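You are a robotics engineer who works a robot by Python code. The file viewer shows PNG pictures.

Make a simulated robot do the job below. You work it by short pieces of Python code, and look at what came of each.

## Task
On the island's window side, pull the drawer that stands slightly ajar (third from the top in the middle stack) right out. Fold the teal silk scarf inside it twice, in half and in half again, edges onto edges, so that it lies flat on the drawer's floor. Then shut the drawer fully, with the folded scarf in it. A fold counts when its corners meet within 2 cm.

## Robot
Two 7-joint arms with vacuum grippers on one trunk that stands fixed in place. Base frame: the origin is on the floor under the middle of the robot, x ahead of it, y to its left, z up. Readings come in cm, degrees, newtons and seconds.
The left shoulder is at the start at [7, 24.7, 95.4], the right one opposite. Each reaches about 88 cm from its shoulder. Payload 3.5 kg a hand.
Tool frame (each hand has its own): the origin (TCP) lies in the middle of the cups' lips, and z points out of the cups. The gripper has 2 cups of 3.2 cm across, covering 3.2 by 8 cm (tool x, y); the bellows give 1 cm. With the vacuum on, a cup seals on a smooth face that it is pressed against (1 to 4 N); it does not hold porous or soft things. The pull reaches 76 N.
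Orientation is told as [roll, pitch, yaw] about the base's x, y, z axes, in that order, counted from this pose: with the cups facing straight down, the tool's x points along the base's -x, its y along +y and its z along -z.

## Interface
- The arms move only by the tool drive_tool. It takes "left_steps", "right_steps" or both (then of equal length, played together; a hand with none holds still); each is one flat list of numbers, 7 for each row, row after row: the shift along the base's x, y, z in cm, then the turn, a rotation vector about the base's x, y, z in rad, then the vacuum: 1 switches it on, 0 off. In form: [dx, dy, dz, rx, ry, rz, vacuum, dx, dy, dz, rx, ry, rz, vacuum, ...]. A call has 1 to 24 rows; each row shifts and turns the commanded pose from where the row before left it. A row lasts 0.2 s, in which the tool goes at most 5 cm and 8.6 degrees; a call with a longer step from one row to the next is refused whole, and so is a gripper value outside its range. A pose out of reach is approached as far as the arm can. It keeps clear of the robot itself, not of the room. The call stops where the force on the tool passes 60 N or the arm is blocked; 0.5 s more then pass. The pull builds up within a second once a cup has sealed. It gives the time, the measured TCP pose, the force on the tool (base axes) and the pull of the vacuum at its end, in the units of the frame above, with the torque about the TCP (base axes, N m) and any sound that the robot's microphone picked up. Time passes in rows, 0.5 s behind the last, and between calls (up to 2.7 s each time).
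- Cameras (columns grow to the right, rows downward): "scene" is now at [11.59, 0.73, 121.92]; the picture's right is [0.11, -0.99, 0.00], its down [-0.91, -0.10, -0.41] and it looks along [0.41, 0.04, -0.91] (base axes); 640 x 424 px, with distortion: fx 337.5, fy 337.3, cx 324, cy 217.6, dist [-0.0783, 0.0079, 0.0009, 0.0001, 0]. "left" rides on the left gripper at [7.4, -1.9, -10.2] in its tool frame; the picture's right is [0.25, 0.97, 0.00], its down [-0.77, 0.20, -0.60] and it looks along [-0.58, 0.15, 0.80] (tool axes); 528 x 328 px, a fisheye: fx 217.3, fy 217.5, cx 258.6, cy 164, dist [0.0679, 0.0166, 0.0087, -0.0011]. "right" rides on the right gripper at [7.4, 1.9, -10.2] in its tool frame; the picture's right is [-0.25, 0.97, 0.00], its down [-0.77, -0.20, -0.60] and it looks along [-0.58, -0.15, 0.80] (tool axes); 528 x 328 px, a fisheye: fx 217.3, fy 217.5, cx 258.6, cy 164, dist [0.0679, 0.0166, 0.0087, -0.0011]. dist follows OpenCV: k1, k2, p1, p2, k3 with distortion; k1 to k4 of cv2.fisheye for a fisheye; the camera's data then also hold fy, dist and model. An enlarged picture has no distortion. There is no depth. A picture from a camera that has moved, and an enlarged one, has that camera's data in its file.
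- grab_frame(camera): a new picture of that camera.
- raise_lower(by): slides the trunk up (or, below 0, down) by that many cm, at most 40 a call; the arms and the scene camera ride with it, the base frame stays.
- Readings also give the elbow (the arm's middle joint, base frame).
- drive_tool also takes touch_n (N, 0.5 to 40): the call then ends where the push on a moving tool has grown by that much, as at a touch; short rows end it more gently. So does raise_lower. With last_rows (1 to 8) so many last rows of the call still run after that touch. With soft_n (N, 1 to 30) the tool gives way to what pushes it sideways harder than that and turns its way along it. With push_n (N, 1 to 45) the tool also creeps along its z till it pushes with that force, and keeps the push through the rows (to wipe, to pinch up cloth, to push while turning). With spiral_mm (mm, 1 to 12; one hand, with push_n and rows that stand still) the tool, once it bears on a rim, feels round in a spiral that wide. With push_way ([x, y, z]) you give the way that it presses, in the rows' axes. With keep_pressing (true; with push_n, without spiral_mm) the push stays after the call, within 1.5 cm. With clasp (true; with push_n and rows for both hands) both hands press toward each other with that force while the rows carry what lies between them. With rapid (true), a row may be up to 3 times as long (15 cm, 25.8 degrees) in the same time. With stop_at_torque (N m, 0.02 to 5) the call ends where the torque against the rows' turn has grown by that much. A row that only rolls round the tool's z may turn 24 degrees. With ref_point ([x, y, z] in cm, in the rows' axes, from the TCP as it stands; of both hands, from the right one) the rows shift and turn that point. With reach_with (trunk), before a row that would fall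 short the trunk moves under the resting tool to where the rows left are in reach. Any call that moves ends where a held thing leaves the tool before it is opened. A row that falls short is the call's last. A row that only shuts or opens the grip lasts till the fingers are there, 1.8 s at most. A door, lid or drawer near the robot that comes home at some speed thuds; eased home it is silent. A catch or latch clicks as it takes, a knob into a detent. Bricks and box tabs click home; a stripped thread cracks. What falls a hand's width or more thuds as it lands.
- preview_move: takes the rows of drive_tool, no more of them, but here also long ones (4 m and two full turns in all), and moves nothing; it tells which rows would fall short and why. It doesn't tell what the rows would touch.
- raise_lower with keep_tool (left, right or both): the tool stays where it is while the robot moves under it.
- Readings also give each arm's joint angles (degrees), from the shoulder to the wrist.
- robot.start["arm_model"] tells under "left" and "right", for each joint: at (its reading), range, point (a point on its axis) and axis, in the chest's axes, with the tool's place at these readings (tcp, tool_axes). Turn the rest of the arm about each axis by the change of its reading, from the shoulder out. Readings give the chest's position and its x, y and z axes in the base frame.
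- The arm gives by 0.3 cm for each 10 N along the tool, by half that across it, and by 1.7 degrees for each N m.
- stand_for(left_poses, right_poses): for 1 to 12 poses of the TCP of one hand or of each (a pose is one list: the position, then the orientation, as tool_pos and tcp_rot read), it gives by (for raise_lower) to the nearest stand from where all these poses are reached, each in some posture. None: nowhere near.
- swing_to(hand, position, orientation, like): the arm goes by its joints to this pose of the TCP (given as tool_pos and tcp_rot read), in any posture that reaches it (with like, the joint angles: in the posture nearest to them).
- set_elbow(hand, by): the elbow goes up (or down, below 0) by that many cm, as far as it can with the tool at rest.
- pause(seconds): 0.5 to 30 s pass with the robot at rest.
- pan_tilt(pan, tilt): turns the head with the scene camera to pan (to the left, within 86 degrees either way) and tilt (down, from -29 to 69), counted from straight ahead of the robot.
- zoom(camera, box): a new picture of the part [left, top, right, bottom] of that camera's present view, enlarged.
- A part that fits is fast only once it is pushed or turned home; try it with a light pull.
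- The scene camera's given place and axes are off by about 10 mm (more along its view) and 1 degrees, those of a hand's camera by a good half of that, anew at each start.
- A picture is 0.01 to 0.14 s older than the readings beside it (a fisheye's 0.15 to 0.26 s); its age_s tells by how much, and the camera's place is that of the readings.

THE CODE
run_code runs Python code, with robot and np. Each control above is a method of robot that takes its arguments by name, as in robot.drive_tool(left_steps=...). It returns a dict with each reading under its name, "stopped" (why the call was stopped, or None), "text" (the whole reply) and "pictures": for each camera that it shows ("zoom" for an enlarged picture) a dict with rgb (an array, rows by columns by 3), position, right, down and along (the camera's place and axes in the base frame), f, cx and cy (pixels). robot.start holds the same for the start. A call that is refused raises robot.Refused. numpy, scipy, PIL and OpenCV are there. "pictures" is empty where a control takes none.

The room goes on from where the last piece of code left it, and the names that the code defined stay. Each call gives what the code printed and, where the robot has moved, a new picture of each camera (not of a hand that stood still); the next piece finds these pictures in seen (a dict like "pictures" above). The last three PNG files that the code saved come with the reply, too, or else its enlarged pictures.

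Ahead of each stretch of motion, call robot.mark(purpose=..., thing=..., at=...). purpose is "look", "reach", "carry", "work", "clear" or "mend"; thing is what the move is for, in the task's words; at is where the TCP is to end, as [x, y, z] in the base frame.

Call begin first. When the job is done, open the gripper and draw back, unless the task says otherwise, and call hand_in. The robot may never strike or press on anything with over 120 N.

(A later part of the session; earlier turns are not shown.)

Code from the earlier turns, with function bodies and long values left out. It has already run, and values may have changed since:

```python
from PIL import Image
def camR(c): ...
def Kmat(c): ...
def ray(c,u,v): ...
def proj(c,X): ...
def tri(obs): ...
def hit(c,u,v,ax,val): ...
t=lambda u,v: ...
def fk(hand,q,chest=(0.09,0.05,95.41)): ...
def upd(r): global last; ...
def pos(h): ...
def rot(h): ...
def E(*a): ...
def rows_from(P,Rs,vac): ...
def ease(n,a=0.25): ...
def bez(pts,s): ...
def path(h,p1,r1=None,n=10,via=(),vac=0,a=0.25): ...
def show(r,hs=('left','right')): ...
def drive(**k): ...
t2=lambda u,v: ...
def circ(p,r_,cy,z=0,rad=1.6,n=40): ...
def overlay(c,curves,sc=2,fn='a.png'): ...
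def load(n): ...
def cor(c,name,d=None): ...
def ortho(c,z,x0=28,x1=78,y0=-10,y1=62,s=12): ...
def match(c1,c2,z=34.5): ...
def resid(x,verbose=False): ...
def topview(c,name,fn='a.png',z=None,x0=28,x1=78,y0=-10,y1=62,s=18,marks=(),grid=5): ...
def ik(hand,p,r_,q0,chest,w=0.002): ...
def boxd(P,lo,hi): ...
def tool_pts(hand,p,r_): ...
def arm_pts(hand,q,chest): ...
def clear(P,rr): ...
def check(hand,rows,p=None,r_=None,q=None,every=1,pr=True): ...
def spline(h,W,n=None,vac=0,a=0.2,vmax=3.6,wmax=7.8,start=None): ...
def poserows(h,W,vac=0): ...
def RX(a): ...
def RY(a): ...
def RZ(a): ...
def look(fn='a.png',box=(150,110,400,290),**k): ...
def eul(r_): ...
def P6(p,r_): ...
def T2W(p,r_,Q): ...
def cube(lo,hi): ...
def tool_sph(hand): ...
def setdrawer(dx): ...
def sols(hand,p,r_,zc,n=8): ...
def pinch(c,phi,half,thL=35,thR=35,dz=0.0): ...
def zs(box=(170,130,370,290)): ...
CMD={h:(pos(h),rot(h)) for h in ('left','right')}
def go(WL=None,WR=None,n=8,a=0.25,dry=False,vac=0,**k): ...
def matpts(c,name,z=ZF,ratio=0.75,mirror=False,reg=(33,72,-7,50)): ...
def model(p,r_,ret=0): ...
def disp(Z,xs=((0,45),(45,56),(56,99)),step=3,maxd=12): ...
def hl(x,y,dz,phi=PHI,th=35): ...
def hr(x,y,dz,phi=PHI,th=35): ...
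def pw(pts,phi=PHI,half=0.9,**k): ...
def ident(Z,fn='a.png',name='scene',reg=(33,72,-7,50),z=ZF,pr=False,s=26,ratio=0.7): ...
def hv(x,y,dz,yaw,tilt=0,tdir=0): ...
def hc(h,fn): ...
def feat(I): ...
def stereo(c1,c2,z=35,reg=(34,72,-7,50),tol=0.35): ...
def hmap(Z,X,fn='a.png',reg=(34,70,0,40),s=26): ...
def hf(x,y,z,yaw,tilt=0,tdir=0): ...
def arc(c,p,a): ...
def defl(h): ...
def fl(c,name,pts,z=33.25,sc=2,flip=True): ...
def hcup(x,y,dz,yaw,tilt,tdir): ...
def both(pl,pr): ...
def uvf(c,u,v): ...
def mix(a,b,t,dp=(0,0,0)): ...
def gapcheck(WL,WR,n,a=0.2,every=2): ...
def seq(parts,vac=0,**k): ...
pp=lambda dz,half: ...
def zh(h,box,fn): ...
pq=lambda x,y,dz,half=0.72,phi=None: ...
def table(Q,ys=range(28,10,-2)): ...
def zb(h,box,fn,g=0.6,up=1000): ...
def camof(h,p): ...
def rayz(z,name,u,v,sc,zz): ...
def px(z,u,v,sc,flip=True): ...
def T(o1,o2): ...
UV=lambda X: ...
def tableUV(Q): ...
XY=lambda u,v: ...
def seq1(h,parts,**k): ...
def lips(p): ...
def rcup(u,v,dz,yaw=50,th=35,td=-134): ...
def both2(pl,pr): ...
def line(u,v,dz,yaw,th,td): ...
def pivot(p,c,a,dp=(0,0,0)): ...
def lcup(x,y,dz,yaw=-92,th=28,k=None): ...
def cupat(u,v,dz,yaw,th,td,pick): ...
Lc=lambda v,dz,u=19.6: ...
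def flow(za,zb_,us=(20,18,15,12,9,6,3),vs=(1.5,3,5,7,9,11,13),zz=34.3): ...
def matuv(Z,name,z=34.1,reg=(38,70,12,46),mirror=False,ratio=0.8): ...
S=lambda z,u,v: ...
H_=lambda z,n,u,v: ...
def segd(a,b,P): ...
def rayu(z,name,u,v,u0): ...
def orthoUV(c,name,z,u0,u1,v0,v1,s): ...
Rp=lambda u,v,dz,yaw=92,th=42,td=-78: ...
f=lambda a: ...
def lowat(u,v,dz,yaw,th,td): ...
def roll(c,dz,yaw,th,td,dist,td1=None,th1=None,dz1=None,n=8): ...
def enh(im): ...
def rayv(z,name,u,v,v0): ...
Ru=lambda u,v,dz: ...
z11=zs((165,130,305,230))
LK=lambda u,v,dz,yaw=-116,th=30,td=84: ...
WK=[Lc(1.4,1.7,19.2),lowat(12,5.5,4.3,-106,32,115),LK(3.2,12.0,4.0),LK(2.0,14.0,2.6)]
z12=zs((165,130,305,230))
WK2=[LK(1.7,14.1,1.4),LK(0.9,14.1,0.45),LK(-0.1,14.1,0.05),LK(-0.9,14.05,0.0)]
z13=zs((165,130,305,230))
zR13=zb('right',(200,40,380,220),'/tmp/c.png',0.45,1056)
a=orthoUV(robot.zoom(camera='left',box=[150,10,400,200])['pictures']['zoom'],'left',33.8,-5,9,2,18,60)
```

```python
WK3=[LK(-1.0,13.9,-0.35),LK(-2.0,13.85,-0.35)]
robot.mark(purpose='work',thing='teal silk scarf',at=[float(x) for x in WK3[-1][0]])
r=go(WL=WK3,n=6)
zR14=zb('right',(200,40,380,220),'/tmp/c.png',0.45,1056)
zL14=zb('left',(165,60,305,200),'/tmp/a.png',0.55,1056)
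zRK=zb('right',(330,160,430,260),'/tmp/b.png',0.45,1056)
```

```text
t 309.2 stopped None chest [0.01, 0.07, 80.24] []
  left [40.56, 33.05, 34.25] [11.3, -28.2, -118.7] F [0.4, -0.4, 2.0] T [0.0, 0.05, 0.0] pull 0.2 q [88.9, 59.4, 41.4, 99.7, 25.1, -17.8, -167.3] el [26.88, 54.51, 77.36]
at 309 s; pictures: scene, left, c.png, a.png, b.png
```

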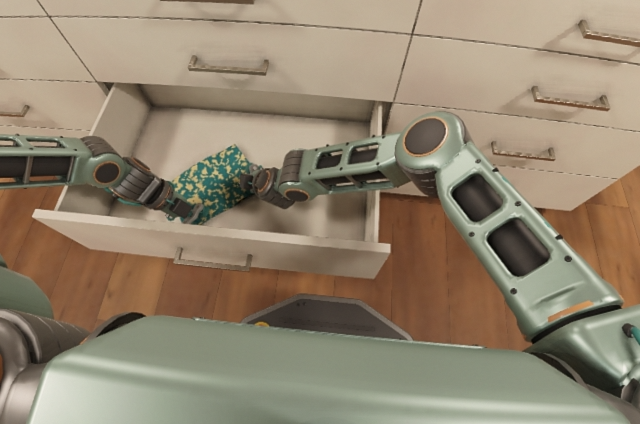

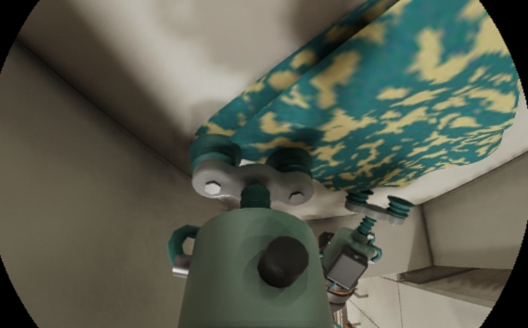

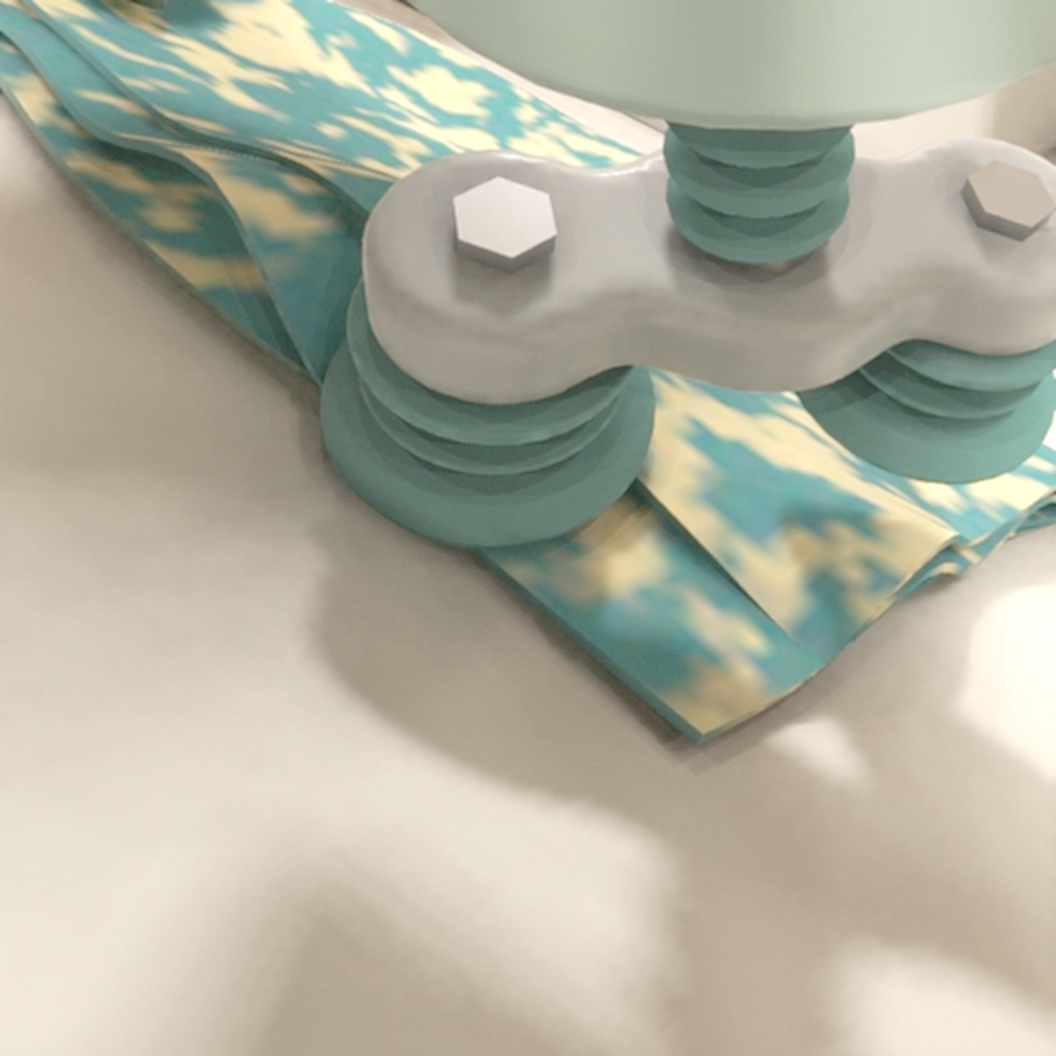

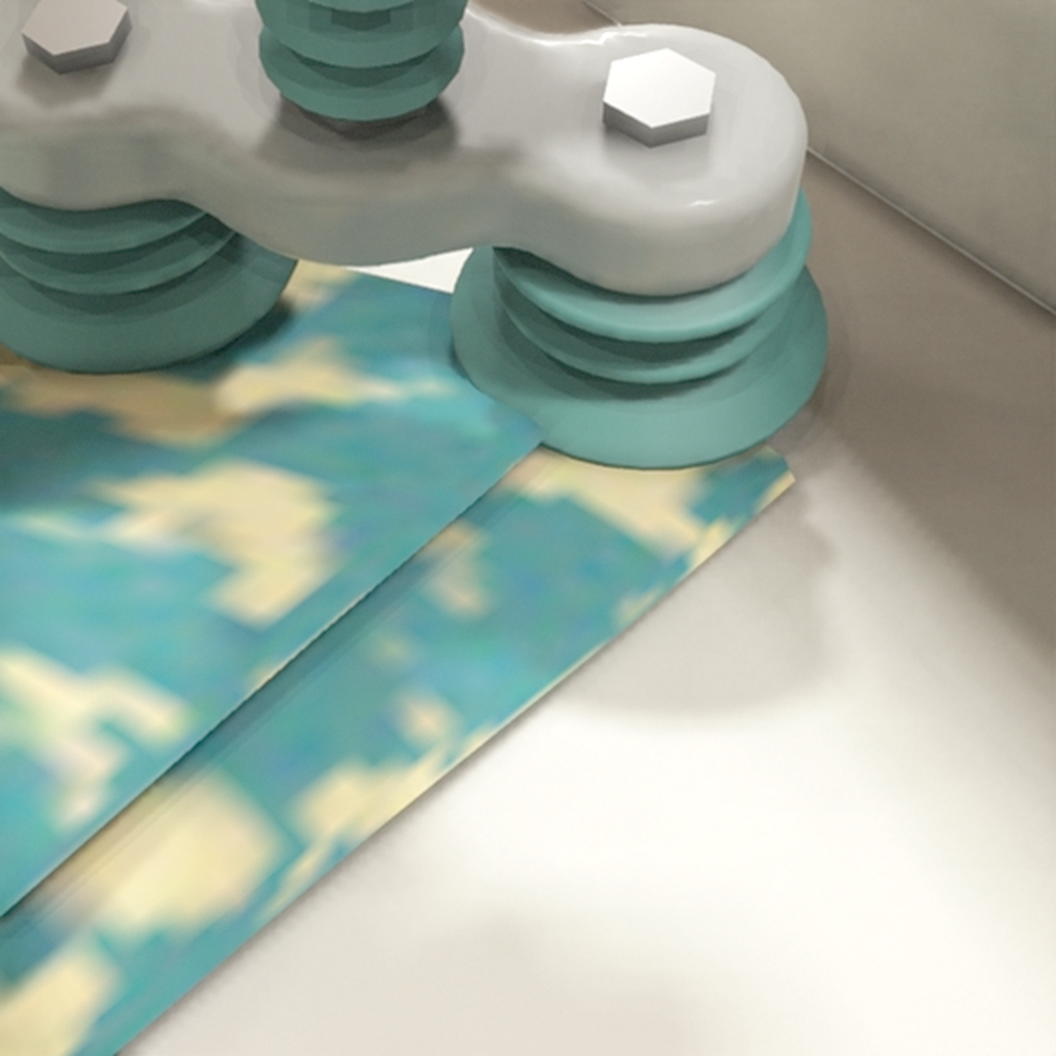

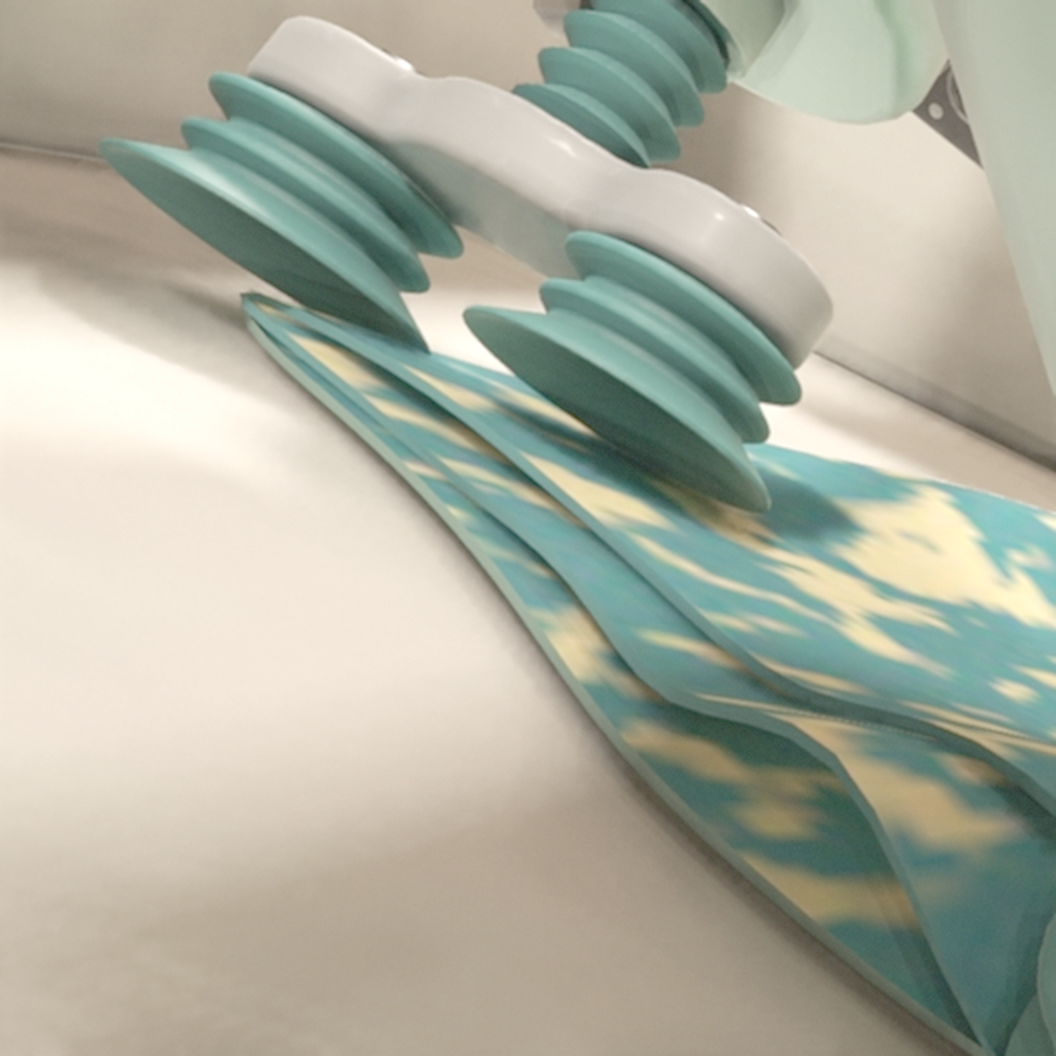

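```python
for nm,z_,p,h in (('BLyel13',zR13,(312,362),33.5),('BLyel14',zR14,(255,290),33.5),('BLb13',zR13,(255,285),33.5),('BLb14',zR14,(195,222),33.5),('TR14',zR14,(806,652),33.75),('BR14',zR14,(702,738),33.42)): print(nm,UV(rayz(z_,'right',*p,2,h)))
a=orthoUV(zR13,'right',33.55,7,22,9,18,70); b=orthoUV(zR14,'right',33.55,7,22,9,18,70); Image.fromarray(np.vstack([a,b])).save('/tmp/a.png')
zR14b=zb('right',(185,65,275,155),'/tmp/b.png',0.45,1056)
z14=zs((165,130,305,230)); Image.fromarray(z14['rgb']).resize((1280,844),Image.LANCZOS).save('/tmp/c.png'); flow(z13,z14,vs=(1,3,5,7,9,11))
```

```text
BLyel13 [13.8 15.6  0.2]
BLyel14 [12.4 15.3  0.2]
BLb13 [12.2 15.2  0.2]
BLb14 [10.8 15.1  0.2]
TR14 [19.4 13.8  0.5]
BR14 [19.4 15.6  0.1]
u\v (1, 3, 5, 7, 9, 11)
20  -0.7,-0.1   -0.7,-0.2   -0.7,-0.2   -0.7,-0.0   -0.4,-0.0?   0.0,-0.0 
18  -0.7, 0.1?  -0.7,-0.1   -0.8, 0.1   -0.8, 0.0   -0.1, 0.2    0.0,-0.0 
15  -0.8, 0.1   -0.8, 0.1   -0.8, 0.2   -0.8, 0.3   -0.8, 0.3   -0.7, 0.7 
12  -0.8, 0.2   -0.8, 0.3   -0.9, 0.6   -0.9, 0.7   -1.0, 0.7   -1.0, 0.7 
9  -0.8,-0.1   -0.9,-0.0   -0.9, 0.1   -1.0, 0.1   -1.1, 0.1   -1.2, 0.1 
6  -0.8,-0.1   -0.9,-0.1   -0.9,-0.0   -1.0,-0.1   -1.1,-0.1   -1.2,-0.0 
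3  -0.8,-0.2   -0.9,-0.2   -1.0,-0.2   -1.1,-0.1   -1.1, 0.0   -1.0, 0.1
at 309 s; pictures: a.png, b.png, c.png
```

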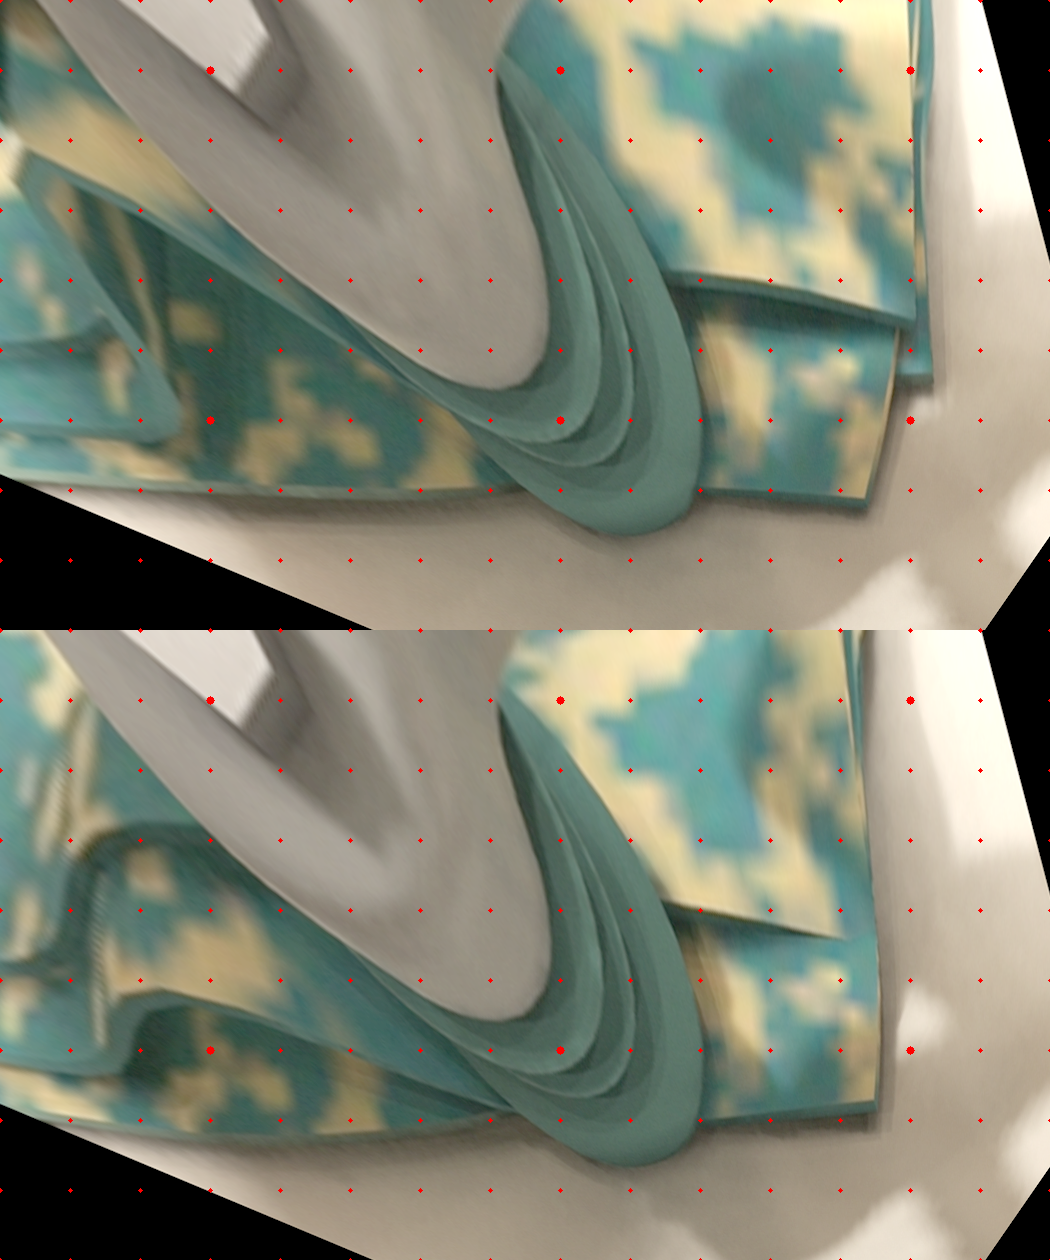

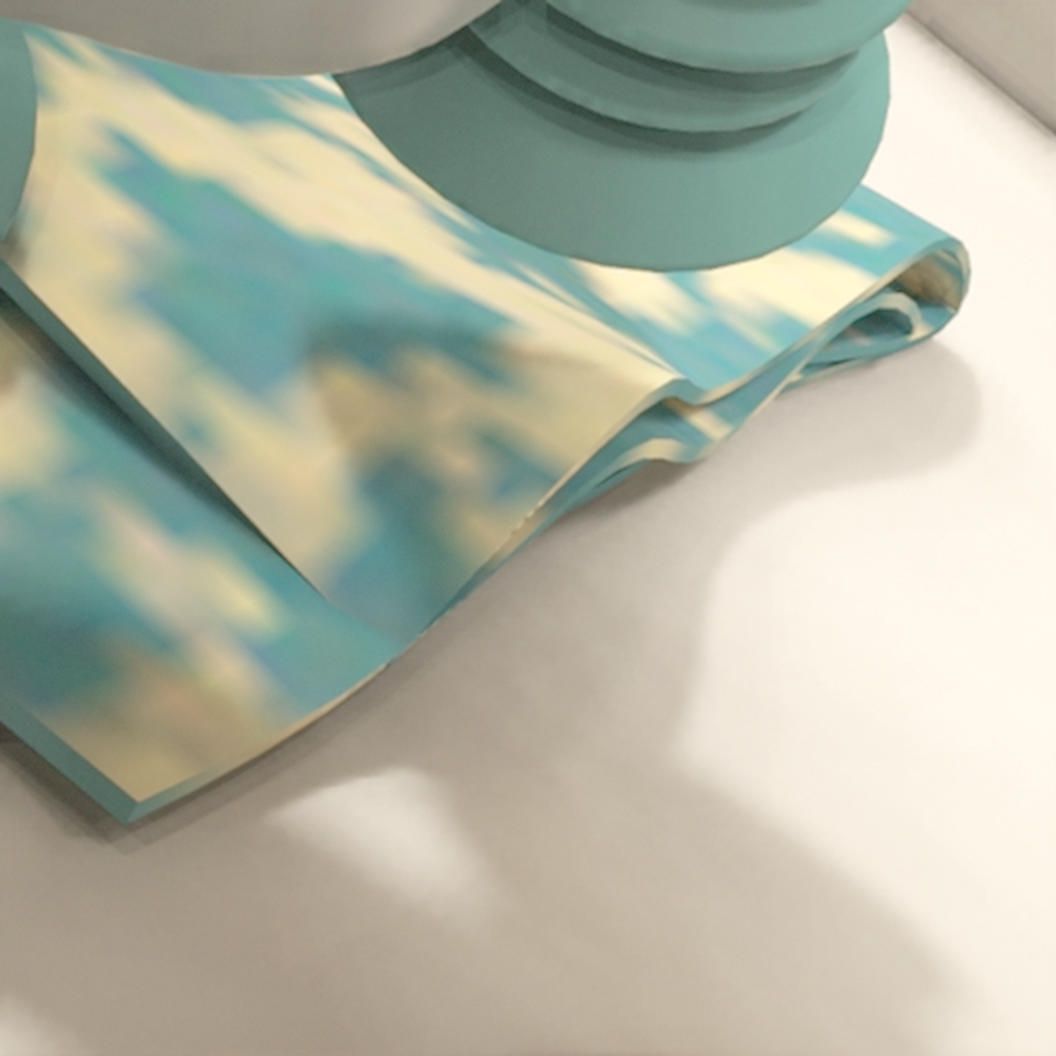

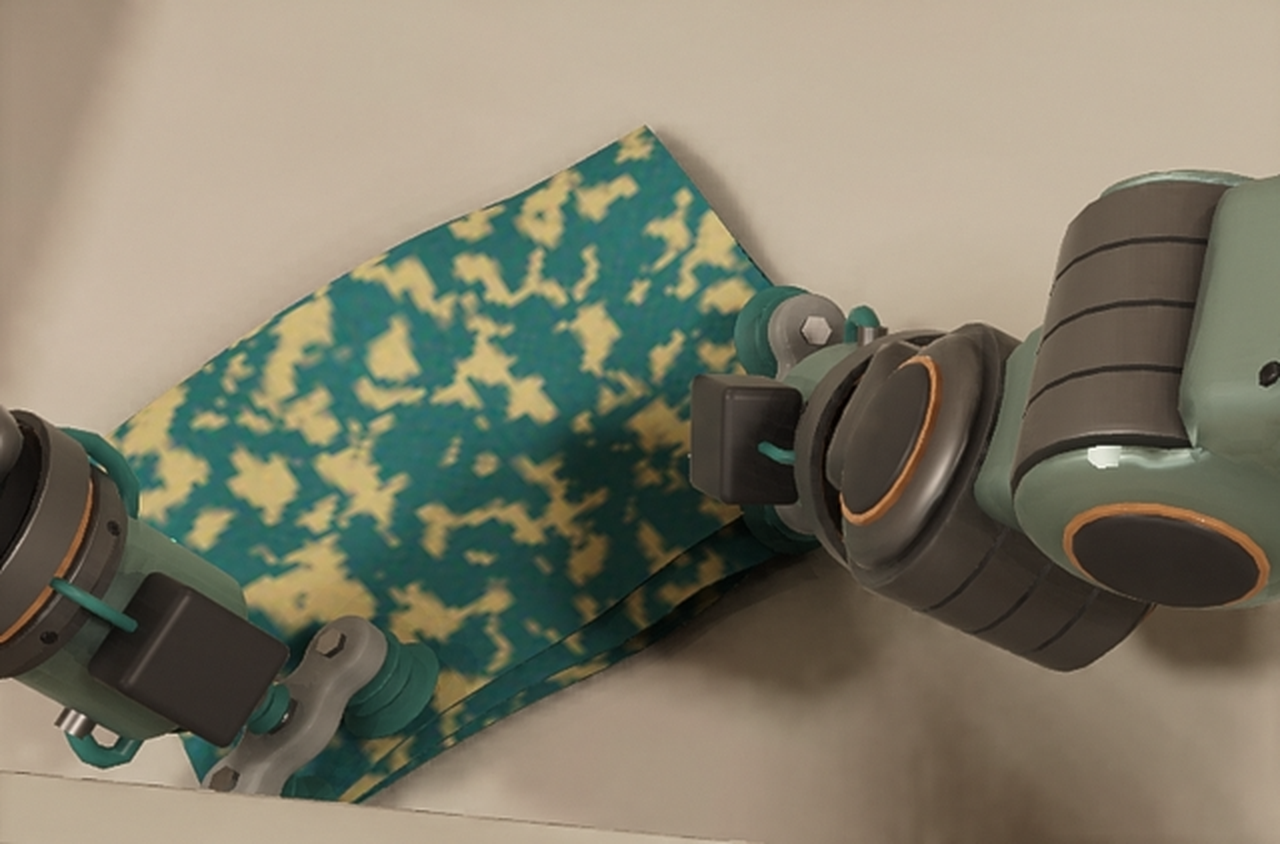

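```python
c0=CMD['right']
Wa=[lowat(16.6,15.2,0.9,92,46,-134),Ru(18.9,15.3,1.0),Ru(19.0,15.2,-0.45)]
Wb=[Ru(17.55,15.2,-0.45)]
robot.mark(purpose='work',thing='teal silk scarf',at=[float(x) for x in Wb[-1][0]])
r=seq1('right',[(Wa,9),(Wb,5)])
zR15=zb('right',(240,20,440,220),'/tmp/b.png',0.45,1056)
z15=zs((165,130,305,230)); Image.fromarray(z15['rgb']).resize((1280,844),Image.LANCZOS).save('/tmp/a.png'); flow(z14,z15,vs=(3,5,7,9,11,13,15))
```

```text
t 312.4 stopped None chest [0.01, 0.07, 80.22] []
  right [54.01, 19.83, 34.66] [-15.7, -43.8, 68.2] F [1.0, -0.3, 1.7] T [-0.01, 0.01, 0.0] pull 0.0 q [68.0, -6.9, 64.3, 68.4, 15.3, 30.6, -92.5] el [39.01, -17.49, 66.13]
u\v (3, 5, 7, 9, 11, 13, 15)
20   0.1, 0.1    0.0, 0.2   -0.1, 0.3   -0.4, 1.0?   1.7,-0.8?  -3.8,-1.5?  -6.4, 3.9?
18   0.1, 0.0    0.0, 0.1   -0.1, 0.2   -0.1, 0.4?  -0.1, 0.1?  -1.0, 0.1?  -0.6, 0.7?
15   0.1,-0.1    0.0,-0.0   -0.0,-0.3   -0.1,-0.4?   0.3, 0.9?   0.1, 0.1?   0.9, 1.9?
12  -0.0, 0.0   -0.0, 0.0   -0.0, 0.0   -0.1, 0.0?  -0.2, 0.0?   0.1, 0.3?   2.1,-0.6?
9  -0.0, 0.0   -0.0, 0.0   -0.0, 0.0   -0.0, 0.0   -0.0, 0.1   -0.0, 0.1?  -0.0, 0.1?
6  -0.0,-0.0   -0.0,-0.0   -0.0,-0.0   -0.0,-0.0   -0.0, 0.0   -0.0,-0.0   -0.1,-0.1 
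3  -0.0,-0.0   -0.0,-0.0   -0.0,-0.0   -0.0,-0.0    0.0, 0.0    0.0, 0.0   -0.0,-0.0
at 312 s; pictures: scene, right, b.png, a.png
```

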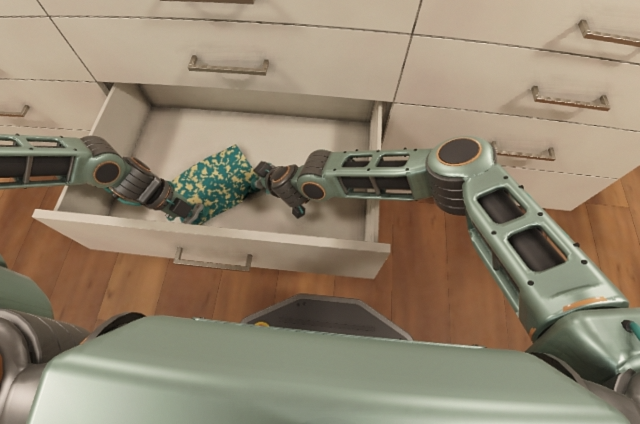

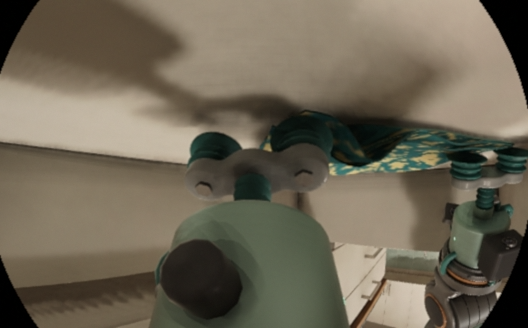

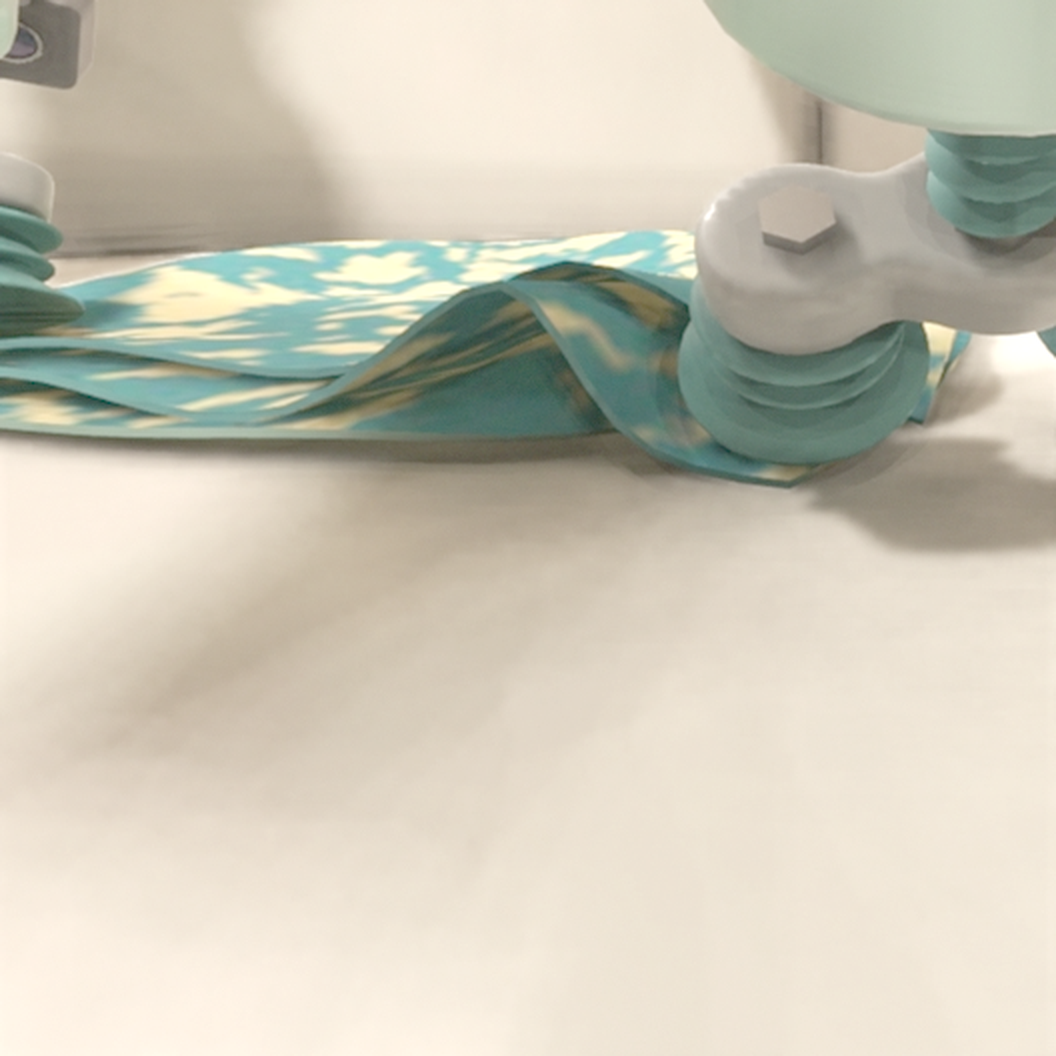

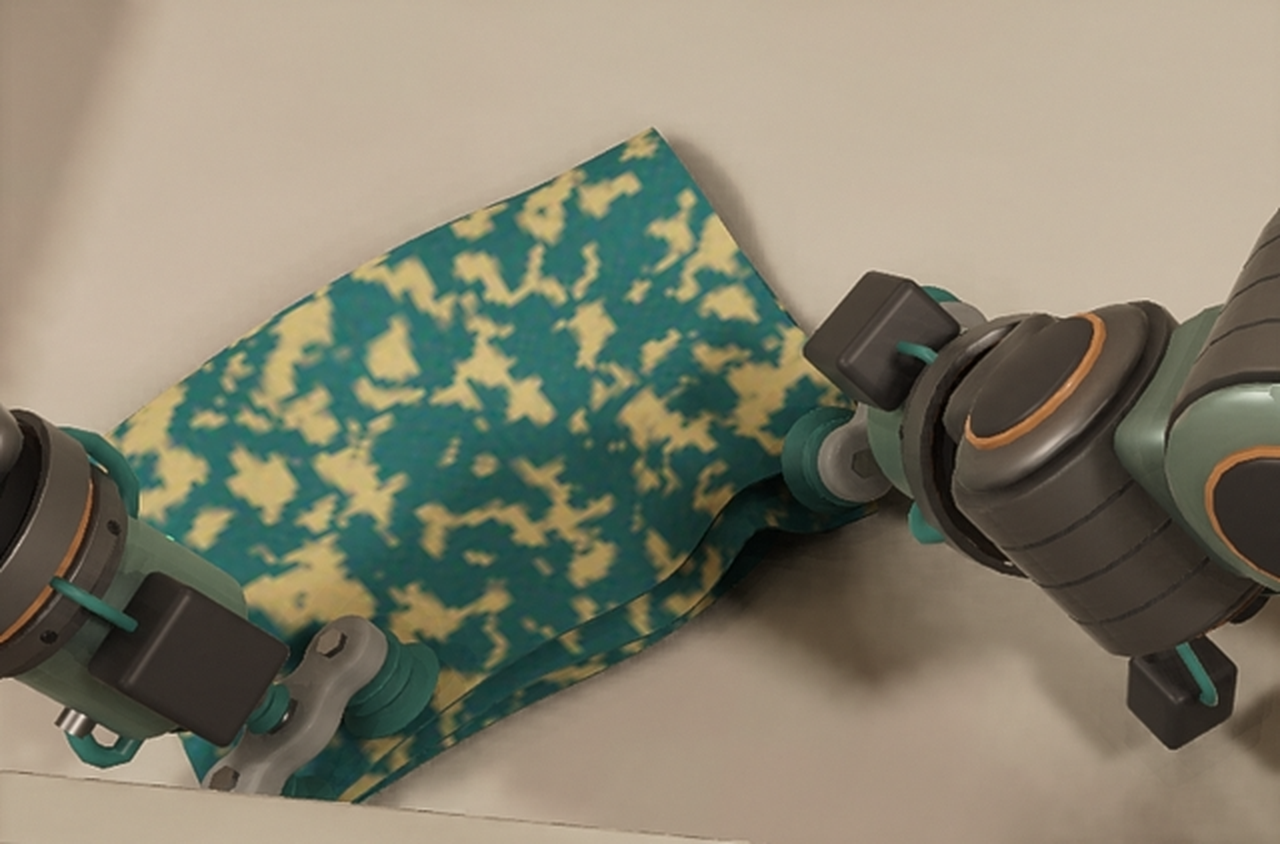

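```python
print('BR',UV(rayz(zR15,'right',792,480,2,33.42)),'edge',UV(rayz(zR15,'right',925,420,2,33.4)))
def ctr(u,v,dz,yaw=-80,th=12,td=100,k=-2.4):
    p=hv(0,0,dz,yaw,th,td); c=p[0]+p[1].apply([0,k,0]); return (p[0]+np.r_[XY(u,v)-c[:2],0],p[1])
Ws1=[LK(-1.6,13.8,1.4),ctr(4,12.5,3.2,-100,22,92),ctr(12.5,11.8,3.6),ctr(14.6,12.2,2.6)]
Ws2=[ctr(14.2,12.4,1.3),ctr(13.0,13.0,0.6),ctr(9,13.9,0.5),ctr(6,14.0,0.5)]
Ws3=[ctr(2,14.2,0.5,-84,20,85),ctr(-1.2,14.4,0.35,-86,24,78)]
print([UV(l) for l in lips(Ws1[-1])])
gapcheck(Ws1+Ws2+Ws3,[CMD['right']],24)
```

```text
BR [17.6 16.4  0.1] edge [18.9 13.8  0.1]
[array([16. ,  7.3,  2.7]), array([13.3, 11.3,  2.7])]
2 [41.  32.9 35.3] [54.2 19.9 34.6] gap 12.0 (3.1, 'front', 1) (4.9, 'wallR', 9) err 0.0 0.0
4 [41.9 32.6 36.5] [54.2 19.9 34.6] gap 11.4 (4.0, 'front', 1) (4.9, 'wallR', 9) err 0.0 0.0
6 [44.7 32.1 37.3] [54.2 19.9 34.6] gap 10.0 (6.3, 'front', 17) (4.9, 'wallR', 9) err 0.0 0.0
8 [47.5 31.1 37.4] [54.2 19.9 34.6] gap 8.7 (8.7, 'front', 17) (4.9, 'wallR', 9) err 0.0 0.0
10 [50.2 29.2 37.4] [54.2 19.9 34.6] gap 5.7 (9.6, 'h2', 16) (4.9, 'wallR', 9) err 0.0 0.0
12 [52.7 26.8 37.3] [54.2 19.9 34.6] gap 3.2 (7.0, 'h2', 16) (4.9, 'wallR', 9) err 0.0 0.0
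14 [53.3 25.2 34.8] [54.2 19.9 34.6] gap 1.2 (6.7, 'h2', 14) (4.9, 'wallR', 9) err 0.0 0.0
16 [49.7 27.1 34.2] [54.2 19.9 34.6] gap 2.7 (9.4, 'front', 9) (4.9, 'wallR', 9) err 0.0 0.0
18 [46.6 30.  34.2] [54.2 19.9 34.6] gap 6.3 (6.3, 'front', 9) (4.9, 'wallR', 9) err 0.0 0.0
20 [44.  32.3 34.6] [54.2 19.9 34.6] gap 10.4 (4.8, 'front', 9) (4.9, 'wallR', 9) err 0.0 0.0
22 [42.1 33.9 34.7] [54.2 19.9 34.6] gap 12.9 (3.6, 'front', 9) (4.9, 'wallR', 9) err 0.0 0.0
24 [41.4 34.5 34.7] [54.2 19.9 34.6] gap 13.7 (3.1, 'front', 9) (4.9, 'wallR', 9) err 0.0 0.0
every row is in reach
at 312 s; pictures: scene
```

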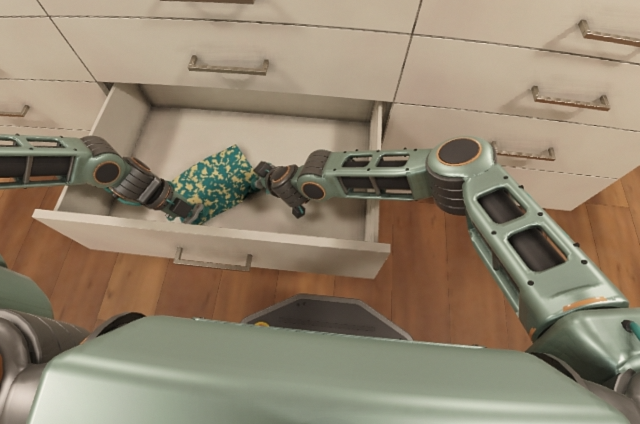

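```python
robot.mark(purpose='work',thing='teal silk scarf',at=[float(x) for x in Ws2[-1][0]])
r=seq1('left',[(Ws1+Ws2[:1],13),(Ws2[1:],11)])
zR16=zb('right',(240,0,480,240),'/tmp/b.png',0.45,1056)
z16=zs((165,130,305,230)); Image.fromarray(z16['rgb']).resize((1280,844),Image.LANCZOS).save('/tmp/a.png'); flow(z15,z16,vs=(3,5,7,9,11,13,15))
g=hc('left','/tmp/c.png')
```

```text
t 317.5 stopped None chest [0.02, 0.08, 80.21] []
  left [46.48, 29.82, 34.03] [-0.1, -12.3, -80.3] F [-0.3, -0.1, -0.1] T [-0.02, 0.0, 0.0] pull 0.0 q [89.0, 47.4, 47.7, 100.1, 37.0, 1.1, -121.0] el [32.92, 49.49, 77.83]
u\v (3, 5, 7, 9, 11, 13, 15)
20  -0.3, 0.3   -0.3, 0.3   -0.2, 0.2   -0.2, 0.1    0.1,-0.0   -0.1, 0.1   -0.1, 0.0 
18  -0.3, 0.3   -0.3, 0.2   -0.3, 0.2   -0.3, 0.2   -0.2, 0.1?  -0.4, 0.1?   0.5,-2.2?
15  -0.3, 0.3   -0.3, 0.3   -0.4, 0.4   -0.4, 0.6   -0.5, 0.6?  -0.6, 0.5?   0.0, 0.5 
12  -0.2, 0.2   -8.1,-3.0?  -6.5, 0.7?  -1.2,-2.8?  -0.7, 0.3   -0.8, 0.0   -0.6, 0.0?
9  -9.6, 3.1?   2.2,-2.2?  -1.4,-5.7?   2.8,-1.8?  -0.8, 0.4?  -0.9, 0.0?  -1.0, 0.1 
6  -5.3, 1.3?  -3.6, 0.5?  -6.2,-11.9?   3.0,-8.2?  -1.2,-0.2?  -0.6,-2.2?  -0.2, 0.1?
3   2.2, 0.2?   2.4,-4.7?   4.7, 1.1?  -0.5,-0.7?  -0.9,-0.5?  -7.0, 1.9?  -0.7,-0.4?
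at 318 s; pictures: scene, left, b.png, a.png, c.png
```

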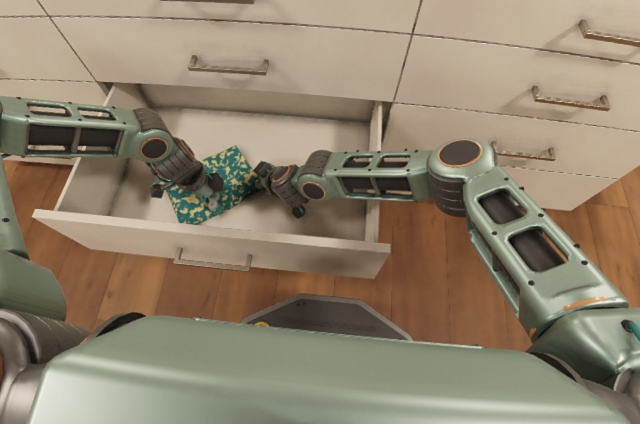

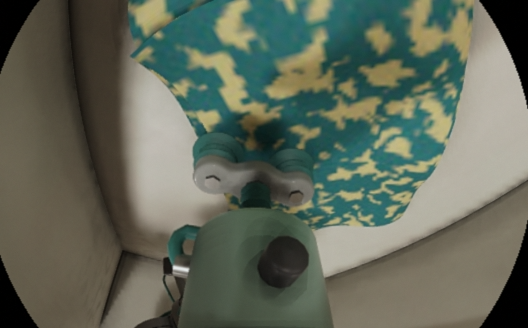

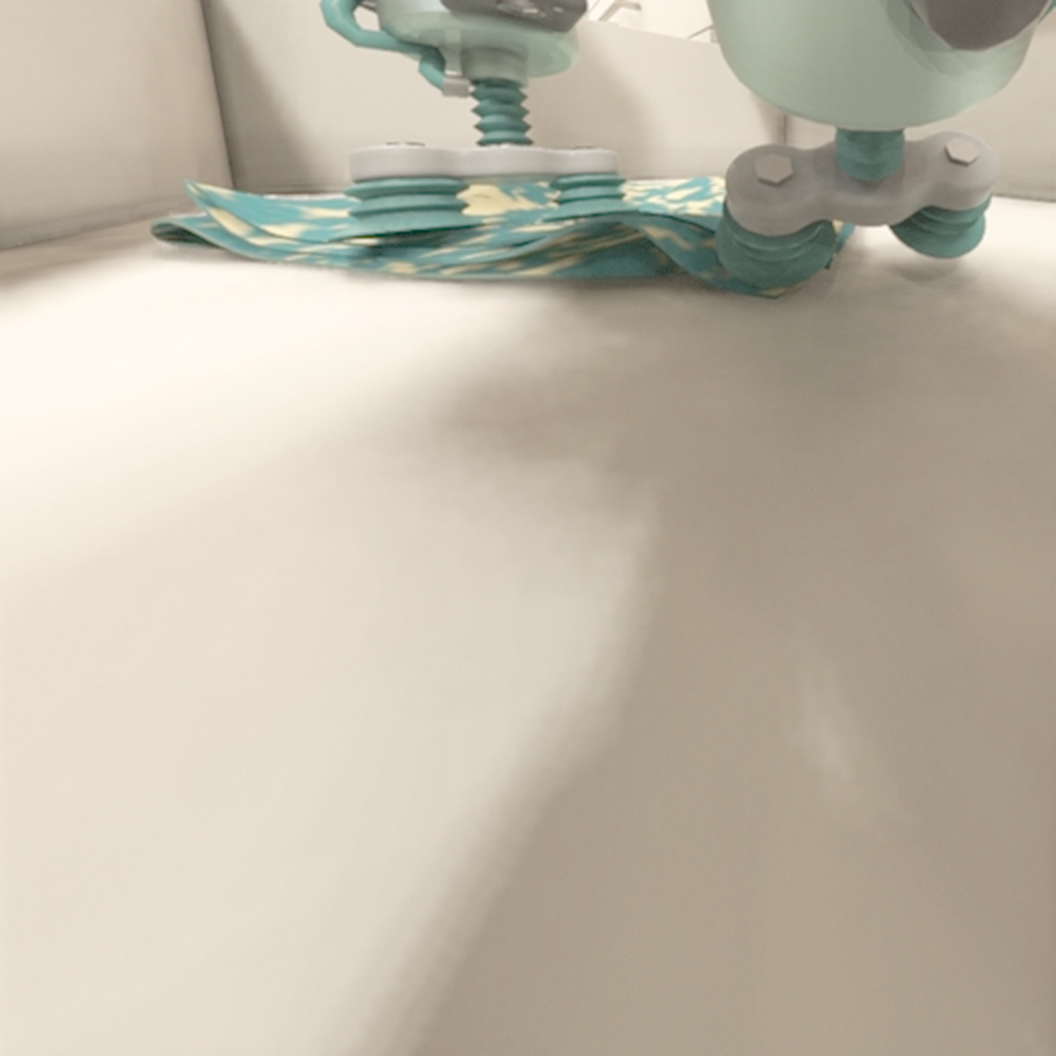

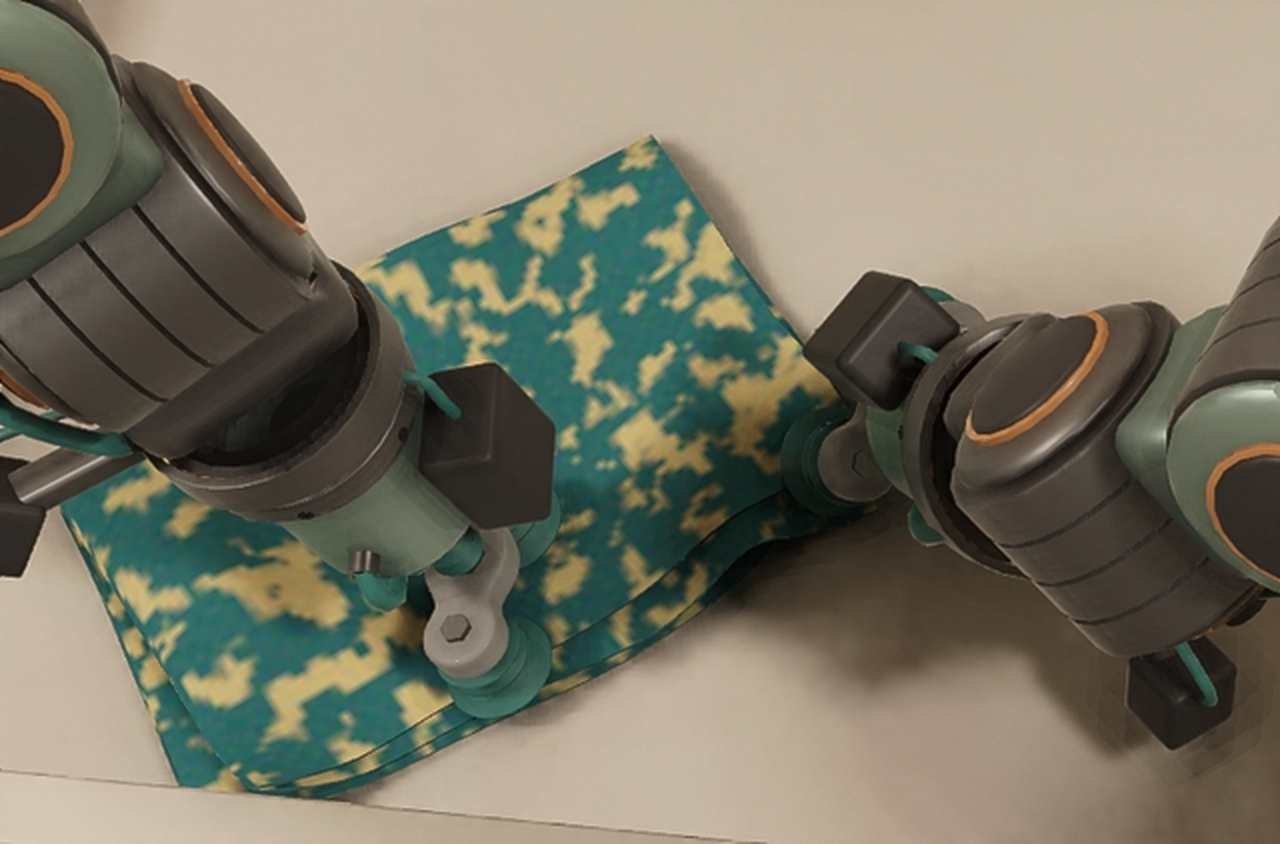

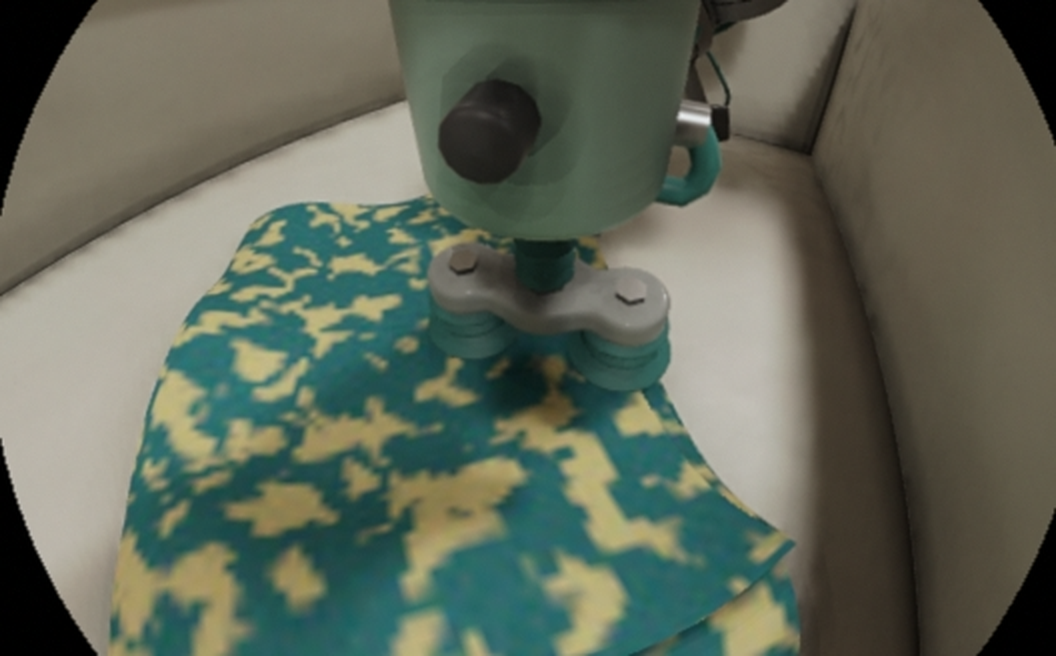

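```python
zR16b=zb('right',(300,85,390,175),'/tmp/b.png',0.4,1056)
zR16c=zb('right',(425,95,515,185),'/tmp/c.png',0.4,1056)
a=orthoUV(z15,'scene',33.6,-5,19,10,18,50); b=orthoUV(z16,'scene',33.6,-5,19,10,18,50); Image.fromarray(np.vstack([a,b])).save('/tmp/a.png')
```

```text
at 318 s; pictures: b.png, c.png, a.png
```

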